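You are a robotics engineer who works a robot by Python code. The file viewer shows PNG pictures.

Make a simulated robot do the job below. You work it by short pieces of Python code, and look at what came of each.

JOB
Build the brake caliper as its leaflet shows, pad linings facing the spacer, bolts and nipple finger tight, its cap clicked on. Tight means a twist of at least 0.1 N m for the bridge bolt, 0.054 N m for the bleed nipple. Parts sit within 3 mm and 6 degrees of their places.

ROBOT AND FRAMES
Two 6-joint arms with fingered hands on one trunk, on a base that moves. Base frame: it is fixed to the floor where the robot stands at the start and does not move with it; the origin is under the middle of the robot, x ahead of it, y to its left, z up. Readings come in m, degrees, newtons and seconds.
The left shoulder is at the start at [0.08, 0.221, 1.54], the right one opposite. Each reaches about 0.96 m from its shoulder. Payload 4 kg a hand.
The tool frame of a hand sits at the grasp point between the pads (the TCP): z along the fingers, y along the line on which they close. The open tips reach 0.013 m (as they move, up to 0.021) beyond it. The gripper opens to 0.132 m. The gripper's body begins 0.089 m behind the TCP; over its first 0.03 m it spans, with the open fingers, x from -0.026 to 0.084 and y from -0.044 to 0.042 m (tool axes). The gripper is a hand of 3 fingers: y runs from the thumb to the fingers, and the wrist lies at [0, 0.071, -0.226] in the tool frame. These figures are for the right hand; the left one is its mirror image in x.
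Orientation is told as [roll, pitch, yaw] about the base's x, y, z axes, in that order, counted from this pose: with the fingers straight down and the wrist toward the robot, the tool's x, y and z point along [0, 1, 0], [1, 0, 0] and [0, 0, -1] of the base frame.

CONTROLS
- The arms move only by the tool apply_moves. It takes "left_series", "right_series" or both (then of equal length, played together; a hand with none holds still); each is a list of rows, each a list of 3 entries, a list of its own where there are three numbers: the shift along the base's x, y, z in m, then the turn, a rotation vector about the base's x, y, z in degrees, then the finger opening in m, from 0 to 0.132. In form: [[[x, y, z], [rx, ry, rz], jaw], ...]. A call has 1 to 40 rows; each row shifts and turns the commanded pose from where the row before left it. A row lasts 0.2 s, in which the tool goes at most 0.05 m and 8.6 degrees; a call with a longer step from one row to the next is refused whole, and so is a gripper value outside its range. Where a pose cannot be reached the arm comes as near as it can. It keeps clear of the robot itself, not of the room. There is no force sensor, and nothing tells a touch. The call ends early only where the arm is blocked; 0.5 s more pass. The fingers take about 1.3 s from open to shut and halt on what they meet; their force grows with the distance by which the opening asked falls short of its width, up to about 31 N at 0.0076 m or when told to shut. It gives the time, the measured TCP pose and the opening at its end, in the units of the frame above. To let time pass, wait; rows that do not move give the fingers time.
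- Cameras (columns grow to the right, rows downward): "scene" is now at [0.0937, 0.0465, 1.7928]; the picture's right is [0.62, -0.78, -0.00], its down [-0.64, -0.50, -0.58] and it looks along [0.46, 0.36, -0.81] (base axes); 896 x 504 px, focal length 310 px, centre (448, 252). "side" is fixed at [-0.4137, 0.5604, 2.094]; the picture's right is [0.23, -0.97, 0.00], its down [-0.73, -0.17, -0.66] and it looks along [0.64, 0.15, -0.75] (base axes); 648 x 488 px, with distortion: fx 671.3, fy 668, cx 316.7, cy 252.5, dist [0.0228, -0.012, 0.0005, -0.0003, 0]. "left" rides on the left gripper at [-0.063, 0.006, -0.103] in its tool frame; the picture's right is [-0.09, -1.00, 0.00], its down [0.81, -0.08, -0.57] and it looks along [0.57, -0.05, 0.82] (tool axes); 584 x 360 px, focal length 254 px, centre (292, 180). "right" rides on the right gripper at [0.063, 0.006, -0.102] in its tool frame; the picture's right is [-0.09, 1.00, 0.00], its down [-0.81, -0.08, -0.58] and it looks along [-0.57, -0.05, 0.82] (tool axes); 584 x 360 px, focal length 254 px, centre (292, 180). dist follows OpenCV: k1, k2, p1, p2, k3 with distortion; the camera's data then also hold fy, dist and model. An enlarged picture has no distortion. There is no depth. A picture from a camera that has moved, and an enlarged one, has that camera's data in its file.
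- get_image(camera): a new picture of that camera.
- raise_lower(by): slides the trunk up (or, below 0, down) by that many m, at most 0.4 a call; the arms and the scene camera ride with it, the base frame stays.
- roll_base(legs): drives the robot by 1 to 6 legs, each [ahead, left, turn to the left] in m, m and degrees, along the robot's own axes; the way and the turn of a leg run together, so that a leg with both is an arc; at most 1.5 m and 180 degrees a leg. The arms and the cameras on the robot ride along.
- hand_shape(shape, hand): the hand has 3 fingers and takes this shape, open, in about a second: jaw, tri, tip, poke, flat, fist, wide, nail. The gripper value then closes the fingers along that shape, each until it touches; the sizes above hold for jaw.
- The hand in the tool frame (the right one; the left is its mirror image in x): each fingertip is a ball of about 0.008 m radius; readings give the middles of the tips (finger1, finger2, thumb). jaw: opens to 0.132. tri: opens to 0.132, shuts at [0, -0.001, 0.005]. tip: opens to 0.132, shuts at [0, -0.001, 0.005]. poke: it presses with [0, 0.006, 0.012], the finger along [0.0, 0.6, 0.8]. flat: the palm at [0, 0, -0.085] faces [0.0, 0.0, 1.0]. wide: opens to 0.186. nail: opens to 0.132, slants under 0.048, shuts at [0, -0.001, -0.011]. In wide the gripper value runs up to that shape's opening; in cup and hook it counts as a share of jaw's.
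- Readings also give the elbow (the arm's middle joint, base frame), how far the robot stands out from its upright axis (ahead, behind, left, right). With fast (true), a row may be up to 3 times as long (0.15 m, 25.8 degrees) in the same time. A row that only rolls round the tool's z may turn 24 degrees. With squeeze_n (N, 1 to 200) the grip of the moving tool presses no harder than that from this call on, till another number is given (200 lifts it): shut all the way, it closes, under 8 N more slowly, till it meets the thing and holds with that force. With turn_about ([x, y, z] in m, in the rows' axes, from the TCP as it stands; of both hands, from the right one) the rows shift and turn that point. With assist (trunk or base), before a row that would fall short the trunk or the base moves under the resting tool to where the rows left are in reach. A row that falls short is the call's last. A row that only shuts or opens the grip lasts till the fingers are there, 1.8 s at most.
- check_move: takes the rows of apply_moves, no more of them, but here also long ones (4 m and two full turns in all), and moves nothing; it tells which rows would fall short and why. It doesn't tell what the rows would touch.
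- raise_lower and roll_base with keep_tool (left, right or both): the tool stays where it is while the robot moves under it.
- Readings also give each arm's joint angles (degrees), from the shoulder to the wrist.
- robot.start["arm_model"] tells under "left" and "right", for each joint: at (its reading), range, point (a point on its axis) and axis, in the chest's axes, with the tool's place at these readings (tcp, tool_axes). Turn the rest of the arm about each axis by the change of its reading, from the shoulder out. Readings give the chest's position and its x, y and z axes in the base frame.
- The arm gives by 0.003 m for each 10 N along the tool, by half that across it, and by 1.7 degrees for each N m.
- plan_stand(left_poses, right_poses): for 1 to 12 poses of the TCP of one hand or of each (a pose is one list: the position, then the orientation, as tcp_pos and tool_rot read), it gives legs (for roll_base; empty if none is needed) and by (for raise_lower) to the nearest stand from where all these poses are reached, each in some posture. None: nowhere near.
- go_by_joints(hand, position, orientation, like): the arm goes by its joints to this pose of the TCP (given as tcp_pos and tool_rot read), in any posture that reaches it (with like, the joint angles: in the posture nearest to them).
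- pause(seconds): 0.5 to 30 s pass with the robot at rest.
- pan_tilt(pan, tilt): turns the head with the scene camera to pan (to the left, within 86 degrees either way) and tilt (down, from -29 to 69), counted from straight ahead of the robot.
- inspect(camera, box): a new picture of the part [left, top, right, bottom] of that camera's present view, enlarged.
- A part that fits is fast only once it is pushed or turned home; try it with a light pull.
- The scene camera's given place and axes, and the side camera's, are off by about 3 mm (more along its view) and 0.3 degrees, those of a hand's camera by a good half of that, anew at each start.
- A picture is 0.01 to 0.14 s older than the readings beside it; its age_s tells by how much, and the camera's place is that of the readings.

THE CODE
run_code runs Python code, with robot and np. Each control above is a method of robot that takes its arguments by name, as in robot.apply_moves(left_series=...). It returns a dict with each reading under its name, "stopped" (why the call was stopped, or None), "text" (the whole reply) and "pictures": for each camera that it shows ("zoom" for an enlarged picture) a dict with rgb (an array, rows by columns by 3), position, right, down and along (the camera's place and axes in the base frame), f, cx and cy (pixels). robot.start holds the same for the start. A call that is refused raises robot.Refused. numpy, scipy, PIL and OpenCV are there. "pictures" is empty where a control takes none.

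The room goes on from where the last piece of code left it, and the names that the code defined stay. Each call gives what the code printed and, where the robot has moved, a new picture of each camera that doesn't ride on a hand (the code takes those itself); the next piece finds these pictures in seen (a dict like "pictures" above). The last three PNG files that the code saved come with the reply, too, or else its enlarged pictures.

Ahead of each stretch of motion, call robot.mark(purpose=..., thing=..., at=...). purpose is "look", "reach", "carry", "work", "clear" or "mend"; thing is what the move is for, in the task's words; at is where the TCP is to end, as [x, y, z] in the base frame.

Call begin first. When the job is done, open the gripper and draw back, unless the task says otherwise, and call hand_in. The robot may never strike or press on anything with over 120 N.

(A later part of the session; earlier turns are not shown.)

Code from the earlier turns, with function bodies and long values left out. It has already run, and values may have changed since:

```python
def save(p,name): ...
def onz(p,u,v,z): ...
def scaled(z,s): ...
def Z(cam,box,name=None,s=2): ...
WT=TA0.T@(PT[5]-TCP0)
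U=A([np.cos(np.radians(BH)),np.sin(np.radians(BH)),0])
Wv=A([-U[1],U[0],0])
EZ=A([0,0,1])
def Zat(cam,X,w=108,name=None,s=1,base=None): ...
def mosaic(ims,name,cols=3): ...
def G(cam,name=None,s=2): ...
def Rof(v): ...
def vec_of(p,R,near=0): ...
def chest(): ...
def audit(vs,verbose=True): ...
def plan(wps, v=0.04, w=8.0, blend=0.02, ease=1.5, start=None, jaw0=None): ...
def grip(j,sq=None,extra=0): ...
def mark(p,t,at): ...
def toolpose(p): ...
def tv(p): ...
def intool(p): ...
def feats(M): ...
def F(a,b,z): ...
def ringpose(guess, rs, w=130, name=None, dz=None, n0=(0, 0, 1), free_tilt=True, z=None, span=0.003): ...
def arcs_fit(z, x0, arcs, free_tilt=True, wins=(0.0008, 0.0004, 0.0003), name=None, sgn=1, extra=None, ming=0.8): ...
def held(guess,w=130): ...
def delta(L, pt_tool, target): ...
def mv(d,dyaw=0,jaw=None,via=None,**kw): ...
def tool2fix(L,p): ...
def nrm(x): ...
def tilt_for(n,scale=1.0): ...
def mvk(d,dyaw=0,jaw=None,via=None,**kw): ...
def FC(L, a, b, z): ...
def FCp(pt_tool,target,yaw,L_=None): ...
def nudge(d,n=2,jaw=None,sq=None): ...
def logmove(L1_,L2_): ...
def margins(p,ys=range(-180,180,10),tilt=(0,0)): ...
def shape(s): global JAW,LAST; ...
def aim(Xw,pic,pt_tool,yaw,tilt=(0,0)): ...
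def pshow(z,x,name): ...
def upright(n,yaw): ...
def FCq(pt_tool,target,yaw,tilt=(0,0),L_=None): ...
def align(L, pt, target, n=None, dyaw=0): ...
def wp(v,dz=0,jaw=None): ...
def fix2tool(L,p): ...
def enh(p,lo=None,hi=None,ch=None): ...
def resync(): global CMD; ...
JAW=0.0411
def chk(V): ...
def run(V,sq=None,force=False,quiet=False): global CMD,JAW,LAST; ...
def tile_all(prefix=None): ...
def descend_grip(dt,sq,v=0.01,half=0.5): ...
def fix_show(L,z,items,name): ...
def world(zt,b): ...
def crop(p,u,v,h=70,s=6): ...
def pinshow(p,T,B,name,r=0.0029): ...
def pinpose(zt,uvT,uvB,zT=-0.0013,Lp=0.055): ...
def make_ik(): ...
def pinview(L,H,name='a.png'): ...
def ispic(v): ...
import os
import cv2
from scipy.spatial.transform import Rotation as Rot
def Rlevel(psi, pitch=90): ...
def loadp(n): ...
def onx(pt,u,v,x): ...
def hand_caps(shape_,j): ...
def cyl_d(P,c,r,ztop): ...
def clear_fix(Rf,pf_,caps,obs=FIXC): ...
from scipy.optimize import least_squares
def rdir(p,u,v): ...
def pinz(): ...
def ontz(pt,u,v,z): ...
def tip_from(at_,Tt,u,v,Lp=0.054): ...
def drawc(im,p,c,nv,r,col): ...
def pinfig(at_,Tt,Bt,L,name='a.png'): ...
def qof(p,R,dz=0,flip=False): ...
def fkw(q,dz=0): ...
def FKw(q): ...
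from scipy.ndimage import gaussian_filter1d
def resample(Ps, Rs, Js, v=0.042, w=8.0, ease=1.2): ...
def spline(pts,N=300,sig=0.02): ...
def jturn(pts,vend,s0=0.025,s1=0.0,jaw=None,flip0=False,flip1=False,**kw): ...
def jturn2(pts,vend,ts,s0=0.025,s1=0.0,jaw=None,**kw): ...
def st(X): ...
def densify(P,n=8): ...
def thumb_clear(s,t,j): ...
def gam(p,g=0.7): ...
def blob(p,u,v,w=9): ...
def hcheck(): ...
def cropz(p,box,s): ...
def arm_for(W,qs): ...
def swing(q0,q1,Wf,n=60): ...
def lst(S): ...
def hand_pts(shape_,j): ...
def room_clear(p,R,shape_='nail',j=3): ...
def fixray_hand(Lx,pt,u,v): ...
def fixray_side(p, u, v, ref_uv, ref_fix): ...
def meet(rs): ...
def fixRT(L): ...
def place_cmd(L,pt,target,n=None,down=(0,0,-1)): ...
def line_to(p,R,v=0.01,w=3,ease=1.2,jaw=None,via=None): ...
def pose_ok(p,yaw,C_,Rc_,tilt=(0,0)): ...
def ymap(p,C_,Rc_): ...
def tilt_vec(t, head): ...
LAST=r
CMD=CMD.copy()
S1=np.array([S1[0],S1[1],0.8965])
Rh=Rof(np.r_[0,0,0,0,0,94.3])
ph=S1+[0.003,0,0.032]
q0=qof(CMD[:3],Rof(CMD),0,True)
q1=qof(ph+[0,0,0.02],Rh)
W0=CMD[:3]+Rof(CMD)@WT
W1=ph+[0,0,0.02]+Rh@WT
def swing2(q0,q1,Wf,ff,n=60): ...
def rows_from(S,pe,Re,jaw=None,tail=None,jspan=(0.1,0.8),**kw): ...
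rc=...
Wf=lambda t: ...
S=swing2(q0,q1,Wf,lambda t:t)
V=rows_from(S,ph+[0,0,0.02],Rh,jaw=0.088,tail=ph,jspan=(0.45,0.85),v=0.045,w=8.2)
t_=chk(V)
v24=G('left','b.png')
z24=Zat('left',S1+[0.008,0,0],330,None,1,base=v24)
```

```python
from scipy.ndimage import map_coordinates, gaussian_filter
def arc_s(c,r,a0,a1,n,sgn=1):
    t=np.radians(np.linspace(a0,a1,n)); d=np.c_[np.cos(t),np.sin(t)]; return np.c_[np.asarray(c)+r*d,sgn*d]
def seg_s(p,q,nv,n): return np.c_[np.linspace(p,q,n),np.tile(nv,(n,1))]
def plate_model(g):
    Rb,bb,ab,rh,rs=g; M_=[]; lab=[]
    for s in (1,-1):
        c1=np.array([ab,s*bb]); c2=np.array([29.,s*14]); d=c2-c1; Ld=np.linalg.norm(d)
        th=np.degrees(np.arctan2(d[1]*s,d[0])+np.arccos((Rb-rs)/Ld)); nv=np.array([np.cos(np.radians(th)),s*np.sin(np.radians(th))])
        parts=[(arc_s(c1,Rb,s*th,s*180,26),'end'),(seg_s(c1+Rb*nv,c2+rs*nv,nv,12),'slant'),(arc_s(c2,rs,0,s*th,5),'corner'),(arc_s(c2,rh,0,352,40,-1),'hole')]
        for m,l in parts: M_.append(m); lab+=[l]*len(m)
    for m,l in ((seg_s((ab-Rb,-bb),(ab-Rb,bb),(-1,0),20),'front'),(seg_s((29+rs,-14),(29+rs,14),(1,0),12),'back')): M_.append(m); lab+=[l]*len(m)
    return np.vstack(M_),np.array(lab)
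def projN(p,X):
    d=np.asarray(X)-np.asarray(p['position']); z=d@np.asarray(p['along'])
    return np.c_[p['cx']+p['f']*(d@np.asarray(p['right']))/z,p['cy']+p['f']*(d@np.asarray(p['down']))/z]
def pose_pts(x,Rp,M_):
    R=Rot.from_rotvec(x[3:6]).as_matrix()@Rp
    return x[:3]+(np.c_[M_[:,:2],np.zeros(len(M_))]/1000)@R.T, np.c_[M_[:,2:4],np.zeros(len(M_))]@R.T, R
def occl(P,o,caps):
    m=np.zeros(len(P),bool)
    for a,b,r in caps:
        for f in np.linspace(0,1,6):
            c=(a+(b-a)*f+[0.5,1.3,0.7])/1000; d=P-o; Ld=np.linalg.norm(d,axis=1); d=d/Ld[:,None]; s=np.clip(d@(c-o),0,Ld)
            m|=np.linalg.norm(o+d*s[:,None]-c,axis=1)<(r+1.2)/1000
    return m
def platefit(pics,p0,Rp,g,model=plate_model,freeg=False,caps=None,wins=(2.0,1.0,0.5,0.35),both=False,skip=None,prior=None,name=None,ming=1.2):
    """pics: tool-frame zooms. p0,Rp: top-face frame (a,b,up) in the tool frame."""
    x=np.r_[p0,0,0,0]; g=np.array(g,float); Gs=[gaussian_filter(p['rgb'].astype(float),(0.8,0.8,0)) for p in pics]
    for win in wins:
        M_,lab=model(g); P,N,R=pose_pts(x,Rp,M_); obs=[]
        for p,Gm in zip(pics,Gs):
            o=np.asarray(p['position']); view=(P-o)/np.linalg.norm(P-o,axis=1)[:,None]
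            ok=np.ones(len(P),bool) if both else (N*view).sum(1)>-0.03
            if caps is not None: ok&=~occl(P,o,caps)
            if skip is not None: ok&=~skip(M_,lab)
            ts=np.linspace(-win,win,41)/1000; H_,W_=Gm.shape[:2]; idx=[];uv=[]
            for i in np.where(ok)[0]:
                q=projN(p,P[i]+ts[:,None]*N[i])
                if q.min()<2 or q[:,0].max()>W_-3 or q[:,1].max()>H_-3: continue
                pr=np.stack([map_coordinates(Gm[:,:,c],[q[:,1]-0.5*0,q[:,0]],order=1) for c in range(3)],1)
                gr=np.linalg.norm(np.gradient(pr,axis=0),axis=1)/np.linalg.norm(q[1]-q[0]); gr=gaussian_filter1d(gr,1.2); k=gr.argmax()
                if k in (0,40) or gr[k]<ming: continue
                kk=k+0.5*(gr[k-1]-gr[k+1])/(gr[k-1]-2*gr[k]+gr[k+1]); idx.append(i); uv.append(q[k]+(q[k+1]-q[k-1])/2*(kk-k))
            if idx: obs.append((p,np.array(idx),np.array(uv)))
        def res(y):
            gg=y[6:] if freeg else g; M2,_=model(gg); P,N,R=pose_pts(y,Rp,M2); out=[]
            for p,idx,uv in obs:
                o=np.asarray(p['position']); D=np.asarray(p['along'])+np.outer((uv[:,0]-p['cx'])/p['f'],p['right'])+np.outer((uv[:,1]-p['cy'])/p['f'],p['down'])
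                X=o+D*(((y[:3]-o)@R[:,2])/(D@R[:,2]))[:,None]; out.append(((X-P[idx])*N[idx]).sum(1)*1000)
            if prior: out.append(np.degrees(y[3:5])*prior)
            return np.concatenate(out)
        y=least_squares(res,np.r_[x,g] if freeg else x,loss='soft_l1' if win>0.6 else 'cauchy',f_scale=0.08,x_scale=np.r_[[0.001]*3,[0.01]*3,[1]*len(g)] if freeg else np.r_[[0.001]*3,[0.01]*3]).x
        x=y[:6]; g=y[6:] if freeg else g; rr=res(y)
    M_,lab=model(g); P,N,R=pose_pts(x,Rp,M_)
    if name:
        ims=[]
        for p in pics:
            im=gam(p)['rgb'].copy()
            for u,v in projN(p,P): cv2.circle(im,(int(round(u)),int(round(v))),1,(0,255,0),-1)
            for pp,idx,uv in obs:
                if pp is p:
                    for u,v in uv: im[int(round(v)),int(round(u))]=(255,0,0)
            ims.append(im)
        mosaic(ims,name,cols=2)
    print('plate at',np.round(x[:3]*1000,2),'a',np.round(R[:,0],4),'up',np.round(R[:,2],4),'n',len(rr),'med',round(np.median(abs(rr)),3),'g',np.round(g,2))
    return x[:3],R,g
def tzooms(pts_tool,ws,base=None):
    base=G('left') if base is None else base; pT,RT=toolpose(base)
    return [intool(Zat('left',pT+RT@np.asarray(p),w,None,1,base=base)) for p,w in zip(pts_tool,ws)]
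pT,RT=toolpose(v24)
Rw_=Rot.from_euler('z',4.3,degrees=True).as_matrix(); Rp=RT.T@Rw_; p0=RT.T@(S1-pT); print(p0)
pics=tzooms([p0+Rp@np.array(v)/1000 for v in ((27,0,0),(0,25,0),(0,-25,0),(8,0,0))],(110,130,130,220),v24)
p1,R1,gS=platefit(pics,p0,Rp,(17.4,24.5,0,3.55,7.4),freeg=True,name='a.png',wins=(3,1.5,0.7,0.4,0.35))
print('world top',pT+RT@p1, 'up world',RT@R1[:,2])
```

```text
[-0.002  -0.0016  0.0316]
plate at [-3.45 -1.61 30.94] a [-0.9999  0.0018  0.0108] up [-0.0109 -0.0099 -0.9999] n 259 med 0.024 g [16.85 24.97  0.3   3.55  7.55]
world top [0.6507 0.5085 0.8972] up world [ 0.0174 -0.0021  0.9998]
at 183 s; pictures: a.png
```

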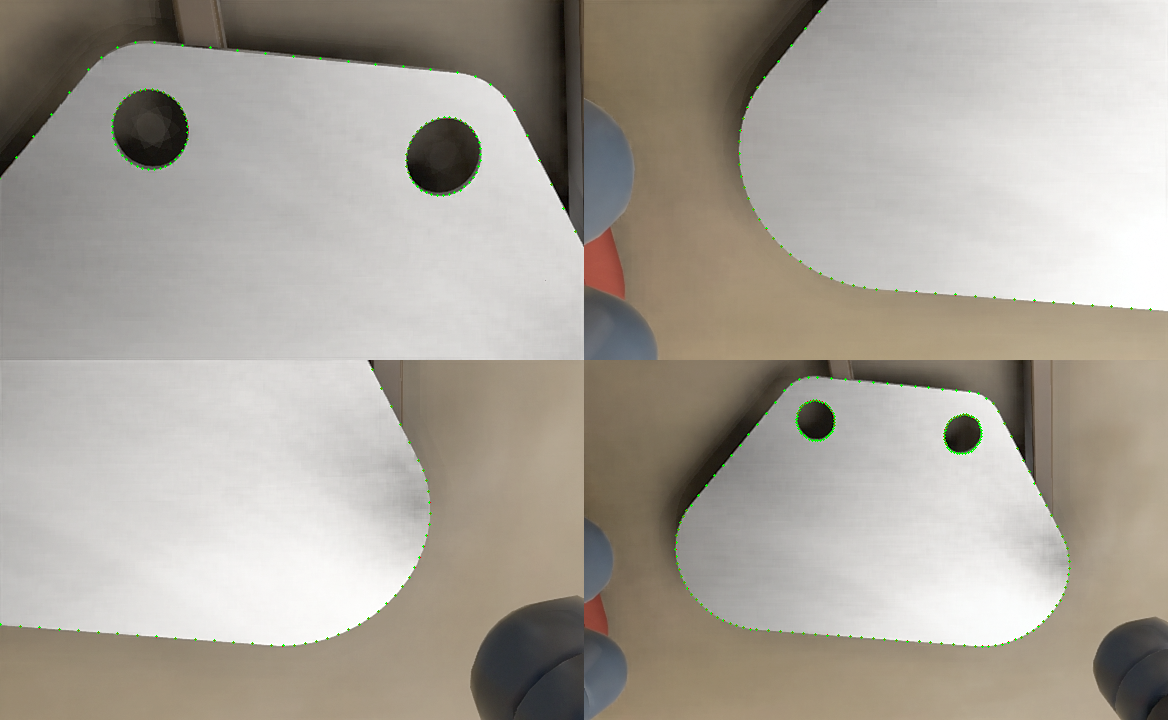

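```python
gS=(17.0,25.0,0.0,3.55,7.5)
upt=RT.T@EZ; a_=R1[:,0]-upt*(R1[:,0]@upt); Rp=np.stack([a_,np.cross(upt,a_),upt],1)
p1,R1,_=platefit(pics,p1,Rp,gS,prior=3,wins=(0.7,0.4,0.35)); print(upt)
z24s=scaled(z24,2)
print('bridge edge in plate frame',[np.round(R1.T@(RT.T@(onz(z24s,u,v,zz_)-pT)-p1)*1000,1).tolist() for u,v,zz_ in ((125,240,0.8995),(140,310,0.8995),(187,450,0.8995),(160,260,0.8875),(212,440,0.8875))])
def grasp_cmd(p1,R1,ptar,Rtar):
    """new command such that the part (p1,R1 in the tool frame now) ends at (ptar,Rtar) in the tool frame"""
    dR=R1@Rtar.T; dp=p1-dR@np.asarray(ptar); Rc_=Rof(CMD)
    return CMD[:3]+Rc_@dp, Rc_@dR
Rback=np.array([[-1.,0,0],[0,1,0],[0,0,-1]])      # holes toward the camera
Rtar=Rot.from_euler('x',0.75,degrees=True).as_matrix()@Rback
print('thumb-end z',(Rtar@[0,-0.042,0])[2],(Rtar@[0,0.042,0])[2],(Rtar@[0,0.042,0])[1])
pg,Rg=grasp_cmd(p1,R1,(0.0004,0.0028,0.0064),Rtar); print((pg-CMD[:3])*1000,vec_of(pg,Rg,CMD[5]))
```

```text
plate at [-3.47 -1.62 31.41] a [-0.9998  0.0023 -0.0062] up [ 0.0062 -0.0087 -0.9999] n 265 med 0.024 g [17.   25.    0.    3.55  7.5 ]
[ 0.0064 -0.0066 -1.    ]
bridge edge in plate frame [[19.8, 65.8, 2.6], [9.7, 65.5, 2.6], [-13.2, 62.1, 2.6], [13.4, 66.1, -9.4], [-17.5, 62.3, -9.4]]
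thumb-end z -0.0005497630139964665 0.0005497630139964665 0.0419964017581083
[  4.1637  -4.2596 -25.073 ] [ 0.6565  0.5041  0.9034  1.2713 -0.2597 94.4354]
at 183 s; pictures: none, as the robot has not moved
```

```python
def down_to(pg,Rg,jaw,h=0.012,v=0.009):
    # lateral correction, turn and jaw are finished h above the goal, then straight down
    p0_=CMD[:3]; mid=np.r_[pg[:2],min(pg[2]+h,p0_[2]-0.002)]
    P,t=spline([p0_,mid,pg],N=80,sig=0.003); f=np.clip(t/np.linalg.norm(mid-p0_),0,1); R0_=Rof(CMD); rv=Rot.from_matrix(Rg@R0_.T).as_rotvec()
    return resample(P,[Rot.from_rotvec(rv*x).as_matrix()@R0_ for x in f],JAW+(jaw-JAW)*f,v=v,w=5,ease=1.2)
V=down_to(pg,Rg,0.084); print(len(V)); run(V); print(LAST['left_fingertips'])
def tips_caps():
    ft=np.array(LAST['left_fingertips'])*1000; j=(ft[0,1]+ft[1,1])/2-ft[2,1]-17
    nail=ft[2,2]<-4
    if nail: return hand_caps('nail',j)
    k=np.clip(j/132,0,1); caps=[]
    for i in (0,1):
        b=ft[i]; d=b+[0,17.5*(1-k)+1*k,-17-7*k]; p=np.array([b[0],39+30*k,-44-6*k]); caps+=[(b,d,8.3),(d,p,10),(p,np.array([b[0],28,-95]),13)]
    b=ft[2]; d=b+[0,-13*(1-k),-14.5-6*k]; p=np.array([0,-43-28*k,-41-9*k]); caps+=[(b,d,8.3),(d,p,10),(p,np.array([0,-28,-95]),13)]
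    return caps
def plate_now(p0,Rp,g=None,name='a.png',prior=None,wins=(2.5,1.2,0.5,0.35),spots=((27,0,0),(0,25,0),(0,-25,0),(8,0,0)),ws=(120,150,150,260),**kw):
    base=G('left'); pics=tzooms([p0+Rp@np.array(v)/1000 for v in spots],ws,base)
    return platefit(pics,np.asarray(p0,float),Rp,gS if g is None else g,caps=tips_caps(),name=name,prior=prior,wins=wins,**kw)
p2,R2,_=plate_now(np.array([0.0004,0.0028,0.0064]),Rtar,prior=1)
```

```text
5
t 184.3 stop None | tcp [0.653  0.5056 0.9033] tilt [ 1.1  -0.01] yaw 94.5 | meas-cmd mm [-3.5  1.5 -0.1] [-0.17  0.25  0.06] | open 0.0839 trunk 1.528
[[-0.0123, 0.0499, 0.004], [0.0116, 0.0502, 0.0052], [0.0005, -0.0506, 0.0045]]
plate at [0.49 2.35 6.99] a [-1.     -0.0053  0.0007] up [-0.0008  0.0171 -0.9999] n 259 med 0.021 g [17.   25.    0.    3.55  7.5 ]
at 184 s; pictures: scene, side, a.png
```

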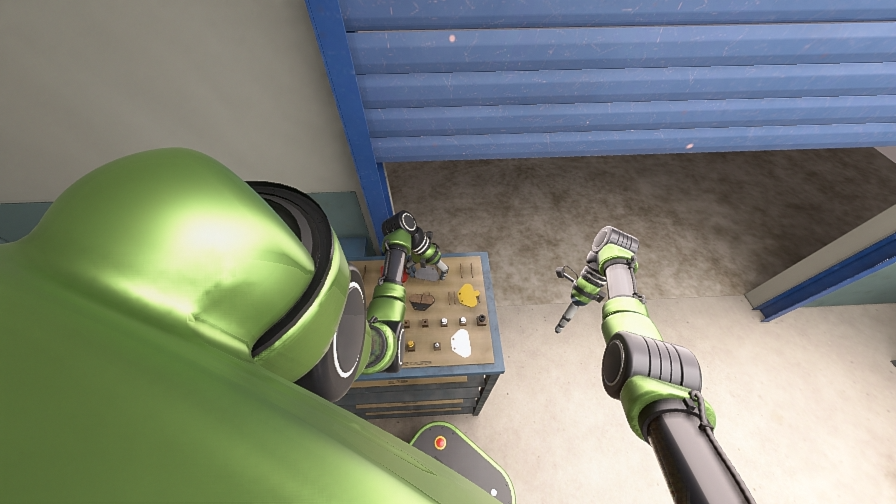

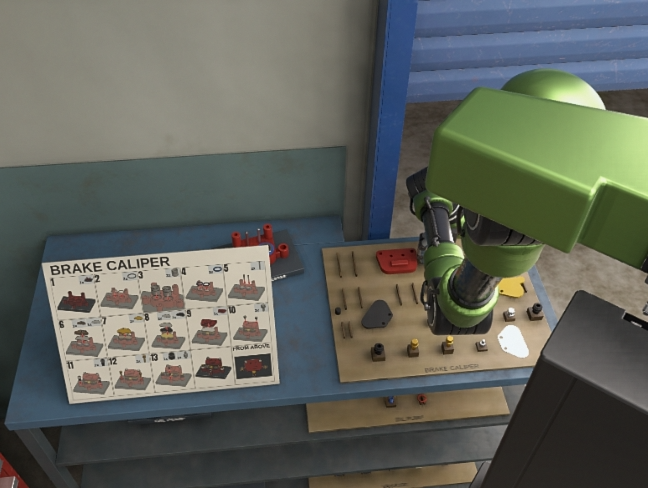

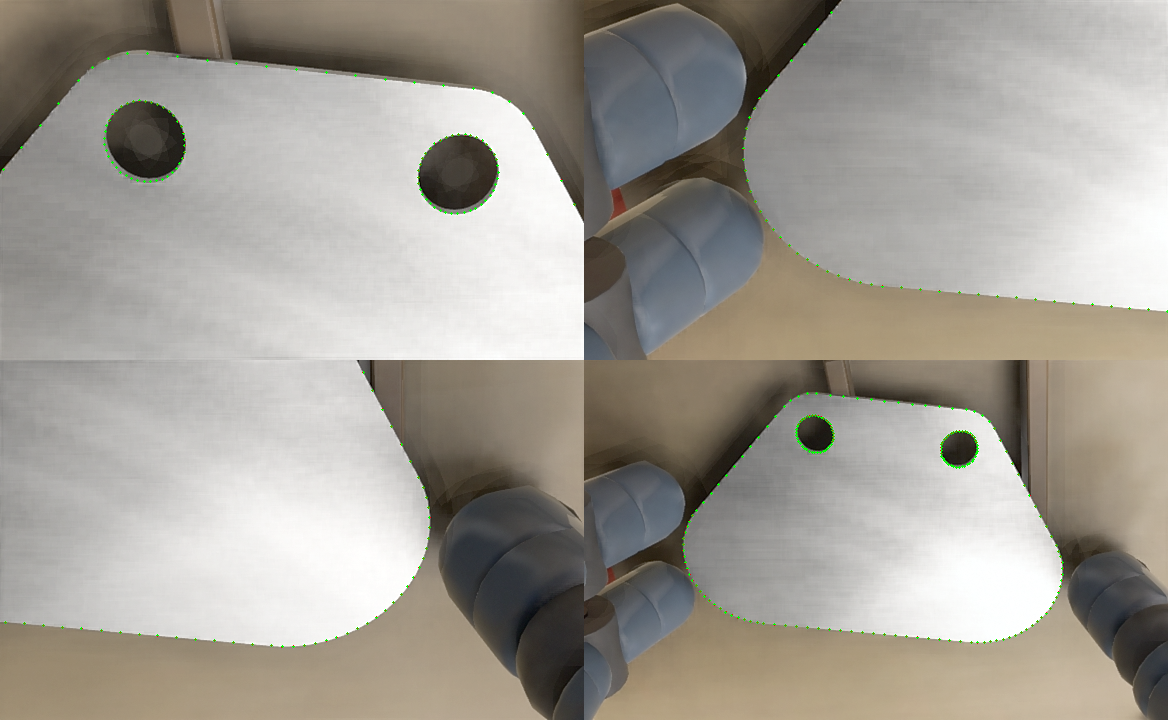

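```python
grip(0.066,sq=8); print(LAST['left_fingertips'])
p3,R3,_=plate_now(p2,R2,name=None,prior=0.3)
mark('carry','shim',F(0,0,0.015).tolist())
nudge([0,0,0.012],n=3); print(LAST['left_fingertips'])
p3,R3,_=plate_now(p3,R3,prior=0.1)
```

```text
t 185.3 stop None | tcp [0.6532 0.5034 0.9047] tilt [ 1.01 -0.12] yaw 94.5 | meas-cmd mm [-3.3 -0.7  1.3] [-0.26  0.14  0.06] | open 0.0705 trunk 1.5291
[[-0.0121, 0.0373, 0.0041], [0.0124, 0.0388, 0.0051], [-0.0003, -0.0414, 0.0033]]
plate at [0.21 1.75 6.67] a [-0.9999 -0.0086 -0.0123] up [ 0.0117  0.0649 -0.9978] n 68 med 0.131 g [17.   25.    0.    3.55  7.5 ]
t 186.6 stop None | tcp [0.6531 0.5054 0.9159] tilt [ 1.1  -0.01] yaw 94.6 | meas-cmd mm [-3.4  1.3  0.5] [-0.17  0.25  0.16] | open 0.0685 trunk 1.5296
[[-0.0121, 0.0376, 0.0033], [0.0114, 0.0379, 0.0026], [-0.0015, -0.0369, 0.0017]]
plate at [-4.   -1.02 -1.49] a [-0.9702  0.0997 -0.2206] up [ 0.2352  0.1724 -0.9565] n 68 med 0.117 g [17.   25.    0.    3.55  7.5 ]
at 187 s; pictures: scene, side, a.png
```

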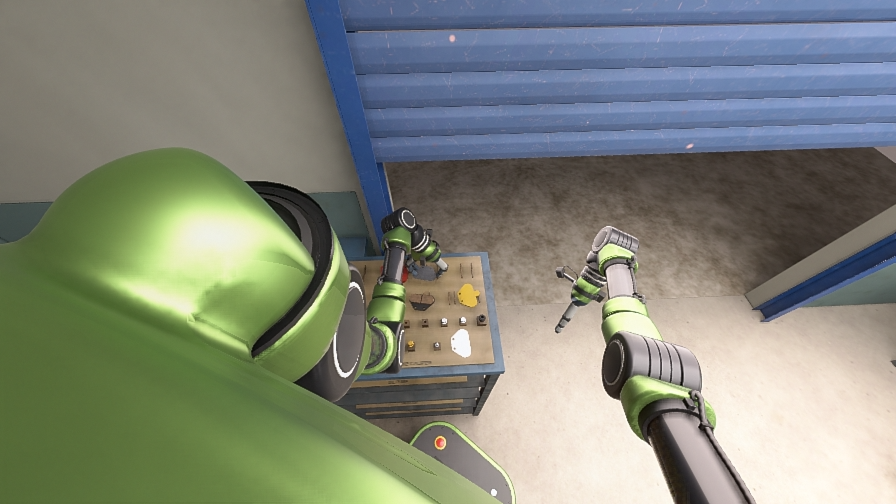

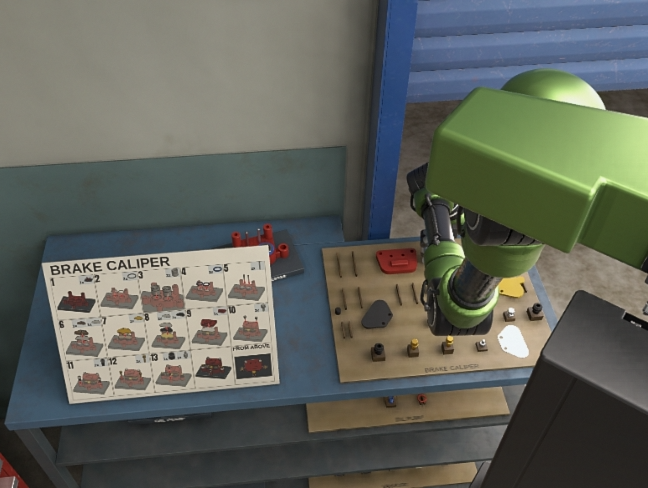

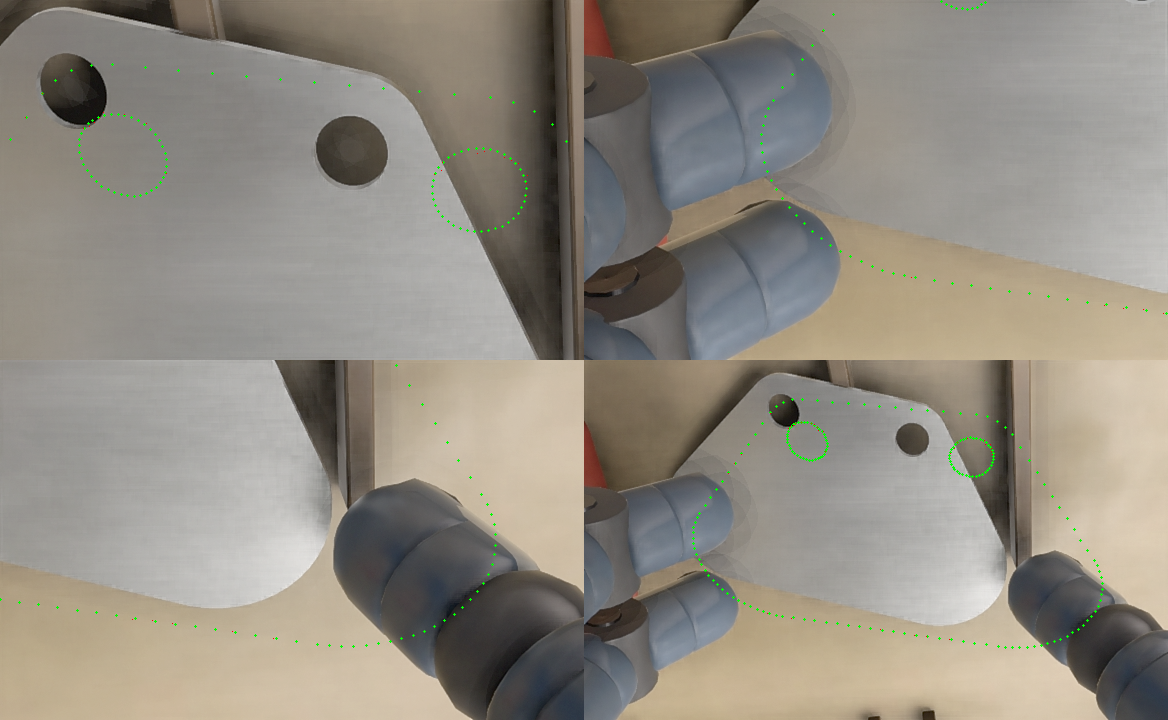

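```python
v25=G('left','b.png')
z25=Z('left',[130,40,450,237],None,1); z25s=scaled(z25,2); save(gam(z25s),'a.png')
zs6=Zat('scene',S1+[0,0,0.008],100,'c.png',1.5)
fs=sorted((f for f in os.listdir('pics') if f.endswith('_left.png')),key=lambda f:int(f.split('_')[0])); print(fs[-5:])
```

```text
['771_left.png', '780_left.png', '787_left.png', '794_left.png', '800_left.png']
at 187 s; pictures: b.png, a.png, c.png
```

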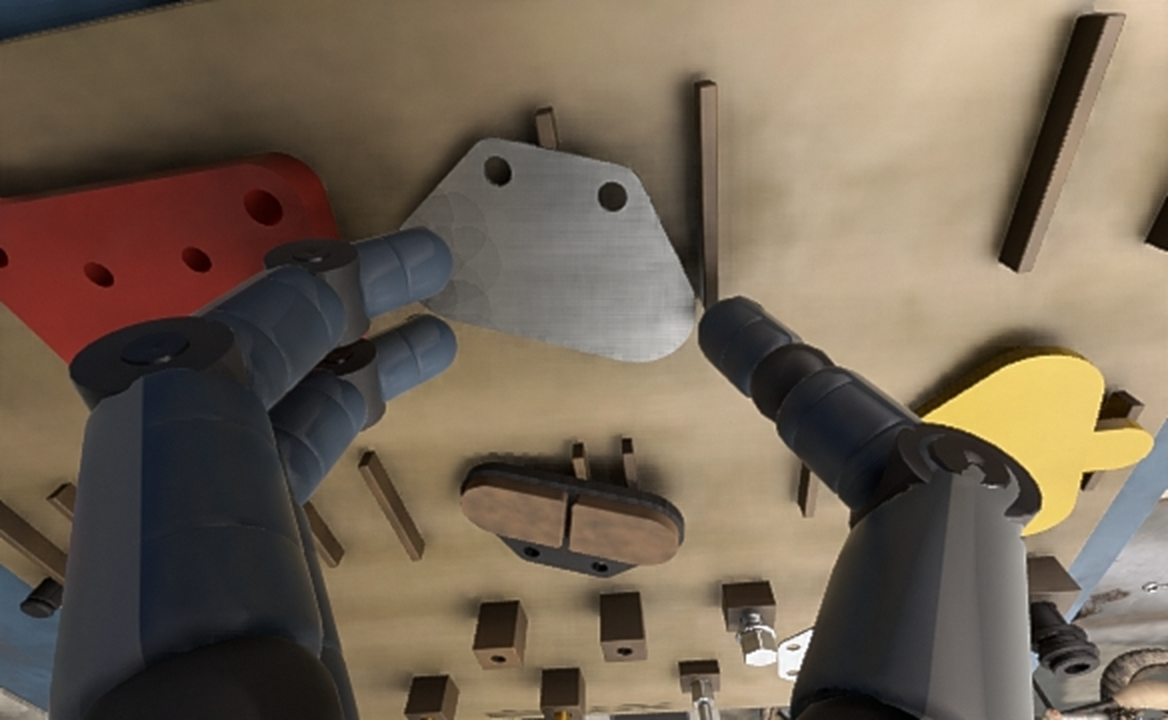

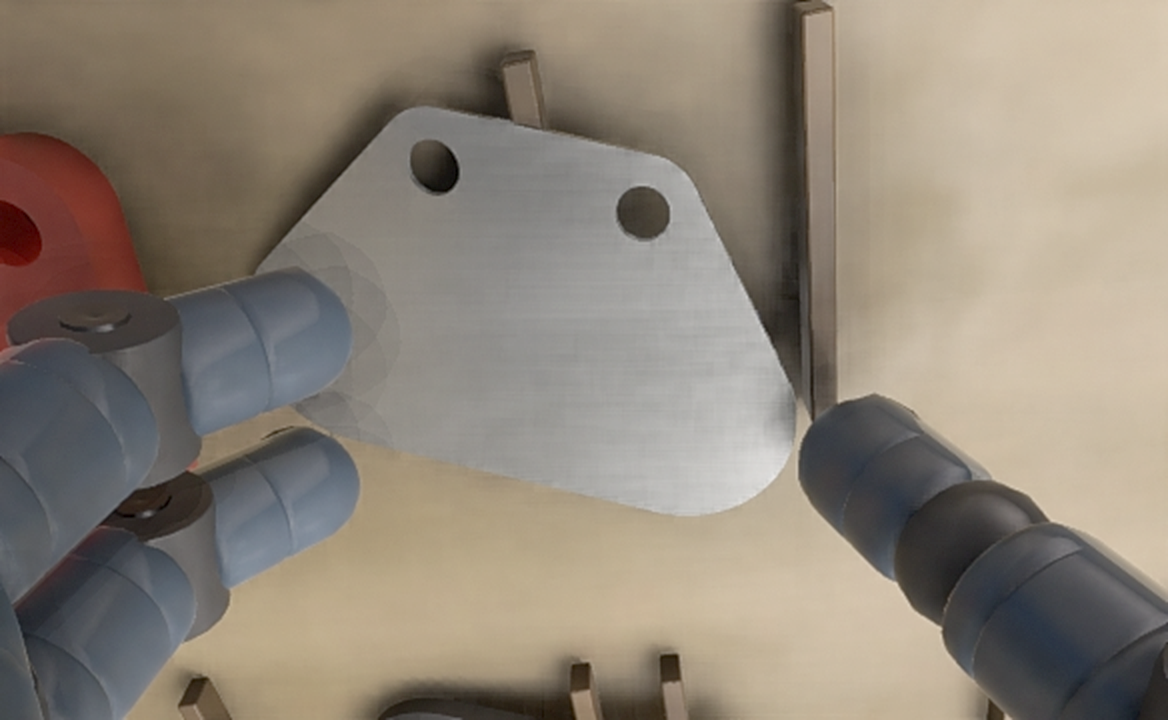

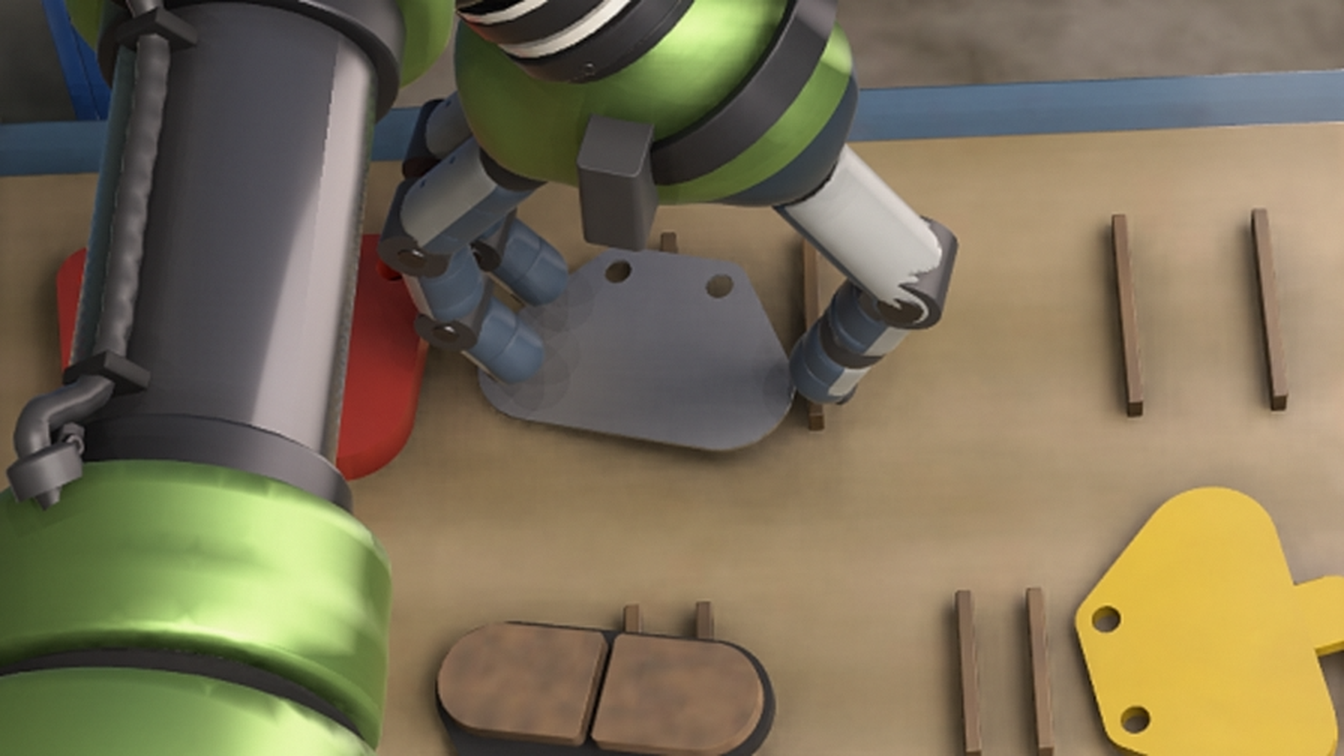

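```python
pg_=loadp('787_left'); save(gam(scaled(pg_,2)),'b.png')
pT,RT=toolpose(v25)
z25t=intool(z25s)
# initial guess from the two holes and the right end
def guess_plate(zt,uvL,uvR,uvE,bE,z0):
    def res(y):
        R=Rot.from_rotvec(y[3:]).as_matrix()@Rback; P=y[:3]+np.array([[29,14,0],[29,-14,0],bE])/1000@R.T
        return (projN(zt,P)-np.array([uvL,uvR,uvE])).ravel()
    y=least_squares(res,[0,0,z0,-0.15,0,0]).x; return y[:3],Rot.from_rotvec(y[3:]).as_matrix()@Rback
p4,R4=guess_plate(z25t,(434,167),(643,213),(690,516),(-16.9,-27,0),0.018); print(p4,R4[:,2])
p4,R4,_=plate_now(p4,R4,wins=(3,2,1,0.5,0.35))
Rw4=RT@R4; pw4=pT+RT@p4; print('world',pw4,'heading',np.degrees(np.arctan2(Rw4[1,0],Rw4[0,0])),'up',Rw4[:,2],np.degrees(np.arccos(Rw4[2,2])))
for nm,ab in (('left end',(0,42)),('right end',(0,-42)),('front L',(-17,25)),('front R',(-17,-25)),('back L',(36.5,14)),('back R',(36.5,-14)),('front mid',(-17,0))): print(nm,round(((pw4+Rw4@np.r_[ab,0]/1000)[2]-0.8875)*1000,1))
```

```text
[-0.      0.0092  0.0191] [ 0.1285  0.3097 -0.9421]
plate at [ 1.43 11.39 20.75] a [-0.9968 -0.0614 -0.0507] up [ 0.039   0.1786 -0.9832] n 214 med 0.037 g [17.   25.    0.    3.55  7.5 ]
world [0.6507 0.516  0.8954] heading 0.959257885739913 up [-0.0533  0.1551  0.9865] 9.43901643863177
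left end 1.3
right end 14.4
front L 3.1
front R 10.9
back L 7.6
back R 11.9
front mid 7.0
at 187 s; pictures: b.png, a.png
```

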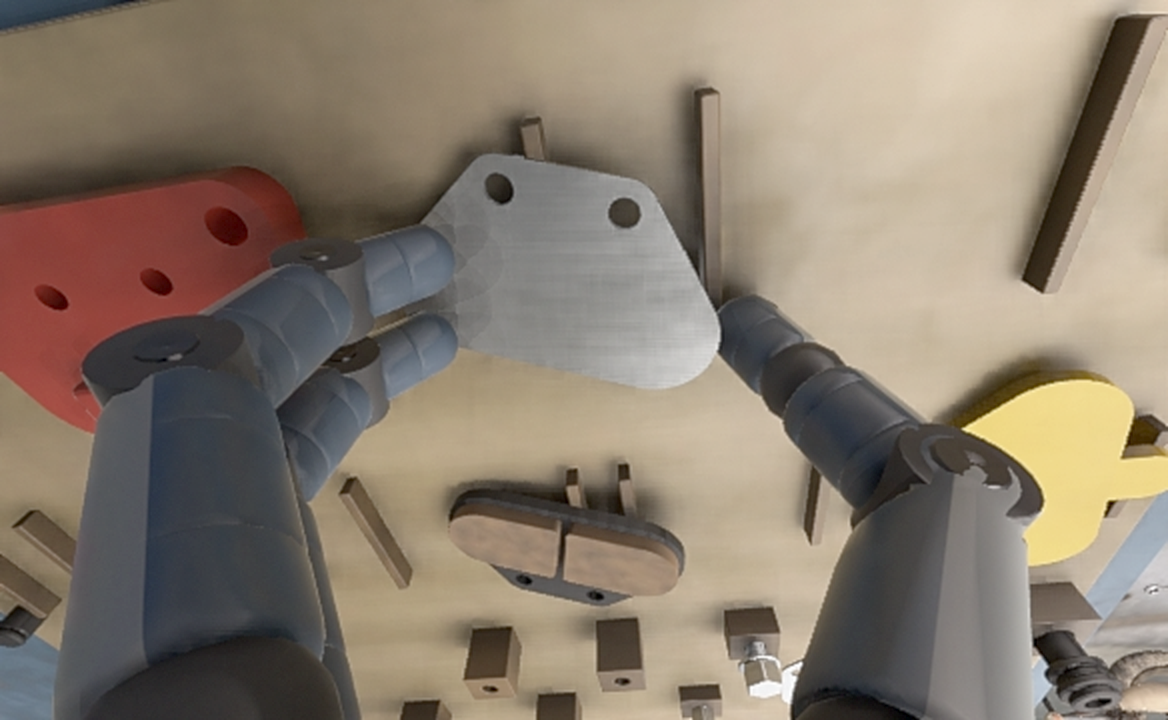

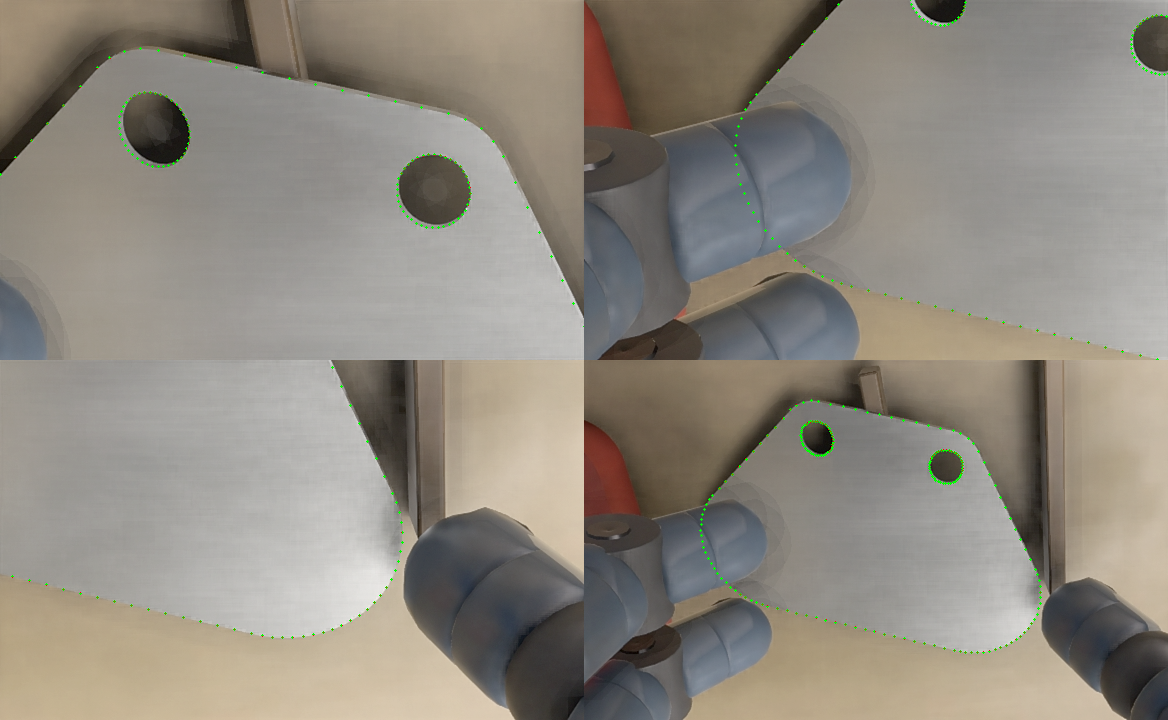

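```python
C,Rc=chest()
z25t=intool(z25s)
def on_plate(zt,u,v,p,R,dz=0):
    o=np.asarray(zt['position']); d=rdir(zt,u,v); X=o+d*(((p+R[:,2]*dz)-o)@R[:,2])/(d@R[:,2]); return np.round(R.T@(X-p)*1000,1)
print('rail at back edge',on_plate(z25t,512,122,p4,R4,-0.0012),on_plate(z25t,541,128,p4,R4,-0.0012))
rl=[Rw4.T@(onz(z25s,u,v,0.8955)-pw4)*1000 for u,v in ((503,66),(534,61))]; print('rail end',np.round(rl,1))
Rthb=np.array([[0,-1.,0],[-1,0,0],[0,0,-1]]).T   # columns: plate a,b,up in tool frame ; thumb at the back
Rthb=np.stack([[0,-1.,0],[-1.,0,0],[0,0,-1.]],1); print(np.linalg.det(Rthb))
for dy in (0,-3,-6):
    Rt=Rot.from_euler('z',dy,degrees=True).as_matrix()@Rw4@Rthb.T
    pc=pw4+Rw4@np.array([0.0097,-0.006,0])
    print(dy,np.round(vec_of(pc,Rt,180),3),np.round(qof(pc,Rt)),np.round(qof(pc+[0,0,0.03],Rt)))
for dz in (0,0.05,0.058):
  for t in (0,4,8):
    row=[]
    for z_ in (0.008,0.03,0.055):
        e=pose_ok(F(0.010,-0.006,z_),212.5,C+[0,0,dz],Rc,tilt_vec(t,212.5)); row.append((np.round(e[0][[3,5,6]]).tolist(),round(e[2],3)))
    print(dz,t,row)
```

```text
rail at back edge [36.4  4.5 -1.2] [36.4  0.7 -1.2]
rail end [[42.6  6.2 -1.1]
 [43.8  2.6 -1.7]]
1.0
0 [  0.66    0.51    0.897  -8.926  -3.069 180.728] [ 35.  -0.   0.  90.  20. -50. 164.] [ 35.  -1.   0.  96.  18. -55. 166.]
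-3 [  0.66    0.51    0.897  -9.075  -2.598 177.728] [ 36.   0.   0.  90.  22. -51. 159.] [ 36.  -0.   0.  95.  21. -56. 162.]
-6 [  0.66    0.51    0.897  -9.198  -2.119 174.728] [ 36.   1.   0.  89.  25. -53. 155.] [ 36.   0.   0.  95.  24. -57. 158.]
0 0 [([67.0, -54.0, 151.0], np.float64(0.015)), ([71.0, -58.0, 152.0], np.float64(0.022)), ([75.0, -62.0, 153.0], np.float64(0.032))]
0 4 [([64.0, -56.0, 152.0], np.float64(0.023)), ([68.0, -60.0, 154.0], np.float64(0.029)), ([72.0, -64.0, 155.0], np.float64(0.039))]
0 8 [([60.0, -59.0, 154.0], np.float64(0.03)), ([64.0, -63.0, 155.0], np.float64(0.037)), ([68.0, -67.0, 156.0], np.float64(0.046))]
0.05 0 [([56.0, -45.0, 146.0], np.float64(0.022)), ([61.0, -49.0, 148.0], np.float64(0.03)), ([66.0, -53.0, 150.0], np.float64(0.042))]
0.05 4 [([52.0, -47.0, 149.0], np.float64(0.032)), ([57.0, -51.0, 151.0], np.float64(0.04)), ([63.0, -56.0, 152.0], np.float64(0.051))]
0.05 8 [([47.0, -49.0, 151.0], np.float64(0.042)), ([53.0, -53.0, 152.0], np.float64(0.05)), ([59.0, -58.0, 154.0], np.float64(0.06))]
0.058 0 [([53.0, -43.0, 145.0], np.float64(0.024)), ([59.0, -48.0, 148.0], np.float64(0.032)), ([65.0, -52.0, 150.0], np.float64(0.044))]
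0.058 4 [([49.0, -45.0, 148.0], np.float64(0.034)), ([55.0, -50.0, 150.0], np.float64(0.042)), ([61.0, -55.0, 152.0], np.float64(0.053))]
0.058 8 [([44.0, -47.0, 150.0], np.float64(0.045)), ([51.0, -52.0, 152.0], np.float64(0.052)), ([57.0, -57.0, 153.0], np.float64(0.062))]
at 187 s; pictures: none, as the robot has not moved
```

```python
off=tv(v25)-CMD; print(off)
def cmd_for(pw,Rw,ptar,Rtar,off_p,off_R=np.eye(3)):
    Rt=Rw@Rtar.T; return pw-Rt@np.asarray(ptar)-off_p, off_R.T@Rt
offR=RT@Rof(CMD).T
# plate origin in the tool frame: grip centre (a=9.7,b=-6) under the hand's middle
ptar=np.array([0.0004,0.0008,0.010])-Rthb@np.array([0.0097,-0.006,0])
phv,Rhv=cmd_for(pw4,Rw4,ptar,Rthb,off[:3],offR); vh=vec_of(phv,Rhv,180); print(vh)
V=plan([(CMD[0]+0.003,CMD[1],0.928,115,0.062,0,0),(vh[0],vh[1]+0.002,0.926,vh[5]-12,0.048,vh[3],vh[4]),(*vh[:3],vh[5],0.048,vh[3],vh[4])],v=0.012,w=8.2,blend=0.004)
print(len(V),audit(V)); print(np.round(V,3))
```

```text
[-0.0035  0.0003  0.0005 -0.1183  0.244   0.1053]
[  0.6641   0.512    0.9062  -8.8144  -3.2917 180.5985]
12 {'joint': (8.04, 11), 'elbow': (81.58, 0), 'leaf': (0.269, 7), 'camleaf': (0.358, 11), 'post': (0.037, 0), 'wall': (1.118, 2)}
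[[  0.657   0.504   0.918   1.049  -0.214  98.034   0.065]
 [  0.658   0.504   0.923   0.548  -0.112 106.13    0.064]
 [  0.659   0.504   0.927   0.023  -0.028 114.225   0.062]
 [  0.66    0.505   0.928  -1.19   -0.444 122.233   0.06 ]
 [  0.661   0.507   0.927  -2.504  -0.935 130.224   0.058]
 [  0.661   0.508   0.927  -3.818  -1.426 138.214   0.056]
 [  0.662   0.51    0.927  -5.132  -1.916 146.205   0.054]
 [  0.663   0.511   0.927  -6.446  -2.407 154.195   0.052]
 [  0.664   0.513   0.926  -7.76   -2.898 162.186   0.05 ]
 [  0.664   0.514   0.923  -8.805  -3.288 170.21    0.048]
 [  0.664   0.512   0.911  -8.814  -3.292 177.419   0.048]
 [  0.664   0.512   0.906  -8.814  -3.292 180.598   0.048]]
at 187 s; pictures: none, as the robot has not moved
```

```python
mark('mend','shim',vh[:3].tolist())
run(V); print(LAST['left_fingertips'],LAST['left_opening'],LAST['left_joint angles'])
p5,R5,_=plate_now(ptar,Rthb,wins=(3,2,1,0.5,0.35))
v26=G('left','b.png')
```

```text
t 189.6 stop None | tcp [0.6614 0.5124 0.9088] tilt [-9.06 -3.48] yaw 180.43 | meas-cmd mm [-2.7  0.4  2.6] [-0.25 -0.19 -0.17] | open 0.0424 trunk 1.5296
[[-0.0116, 0.03, -0.0104], [0.0118, 0.0297, -0.0092], [-0.0001, -0.0299, -0.0123]] 0.0424 [36.3, -1.0, 0.0, 93.0, 20.7, -52.0, 162.7]
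plate at [-4.9  12.21 10.43] a [-0.006  -1.      0.0075] up [-0.0023 -0.0075 -1.    ] n 270 med 0.027 g [17.   25.    0.    3.55  7.5 ]
at 190 s; pictures: scene, side, a.png, b.png
```

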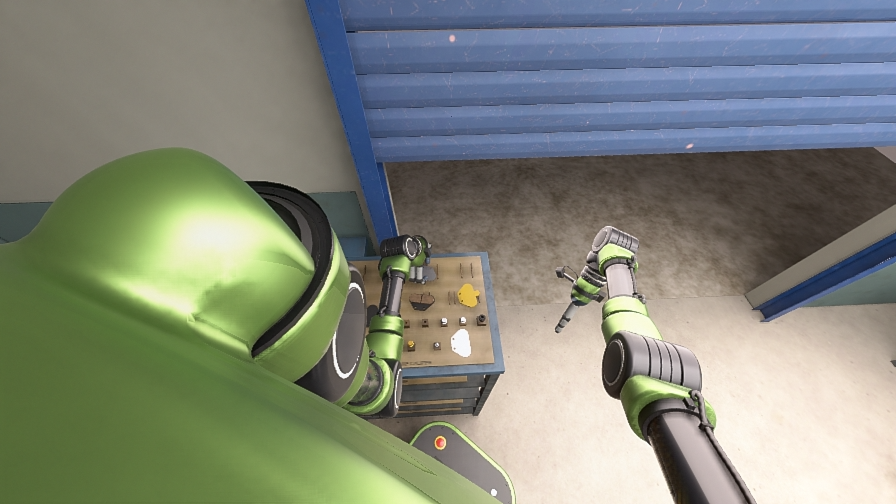

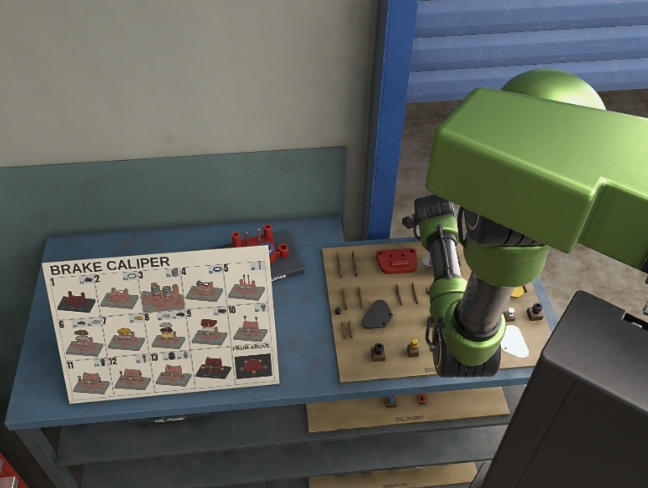

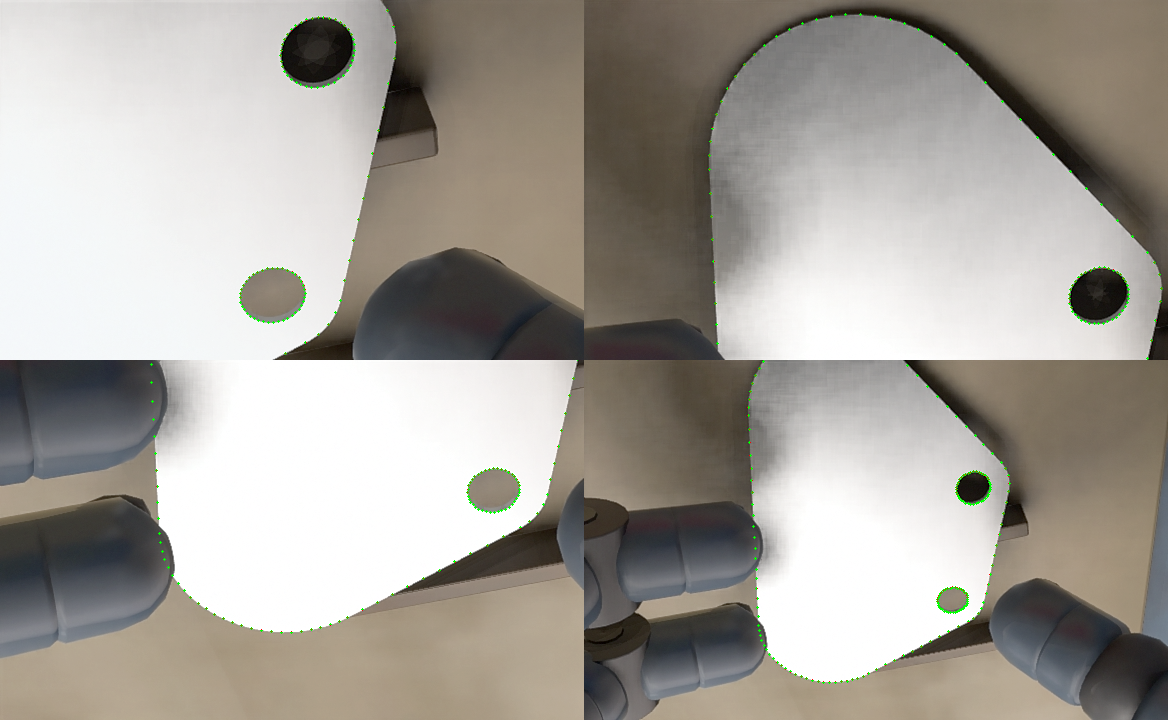

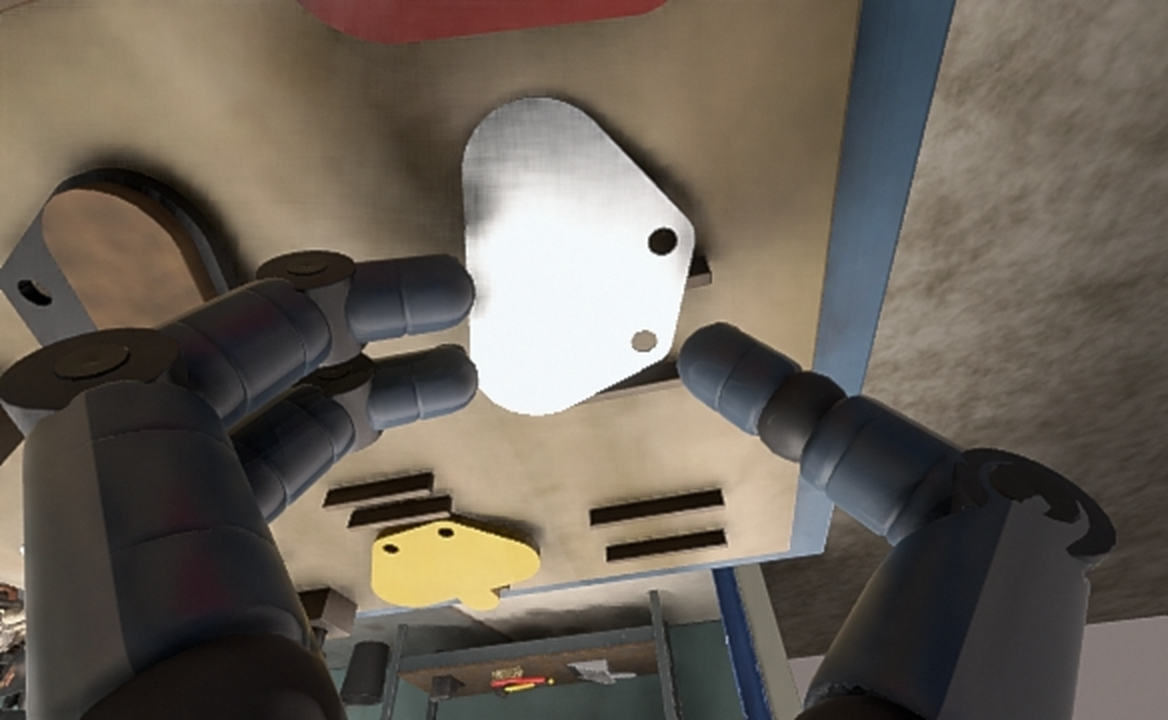

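```python
Rt2=Rot.from_euler('x',1.4,degrees=True).as_matrix()@Rthb
gc=np.array([0.00975,-0.006,0])
pg,Rg=grasp_cmd(p5,R5,np.array([0.0004,-0.0005,0.0075])-Rt2@gc,Rt2)
V=line_to(pg,Rg,v=0.003,w=1.5,jaw=0.0522); V[:,6]=0.0522; print(len(V)); run(V); print(LAST['left_fingertips'],LAST['left_opening'])
p6,R6,_=plate_now(np.array([0.0004,-0.0005,0.0075])-Rt2@gc,Rt2,wins=(2,1,0.5,0.35))
print('front edge',(p6+R6@np.array([-0.017,-0.006,0]))*1000,'back edge',(p6+R6@np.array([0.0365,-0.006,0]))*1000)
```

```text
Traceback (most recent call last):
  File "code186", line 4, in <module>
    V=line_to(pg,Rg,v=0.003,w=1.5,jaw=0.0522); V[:,6]=0.0522; print(len(V)); run(V); print(LAST['left_fingertips'],LAST['left_opening'])
  File "code164", line 13, in line_to
    return resample(P,[Rot.from_rotvec(rv*x).as_matrix()@R0_ for x in f],JAW+((JAW if jaw is None else jaw)-JAW)*f,v=v,w=w,ease=ease)
  File "code132", line 6, in resample
    s=np.r_[0,np.cumsum(np.maximum(np.maximum(dp,dr),1e-9))]; S=s[-1]
                                   ~~~~~~~~~~^^^^^^^
ValueError: operands could not be broadcast together with shapes (0,) (59,)
at 190 s; pictures: none, as the robot has not moved
```

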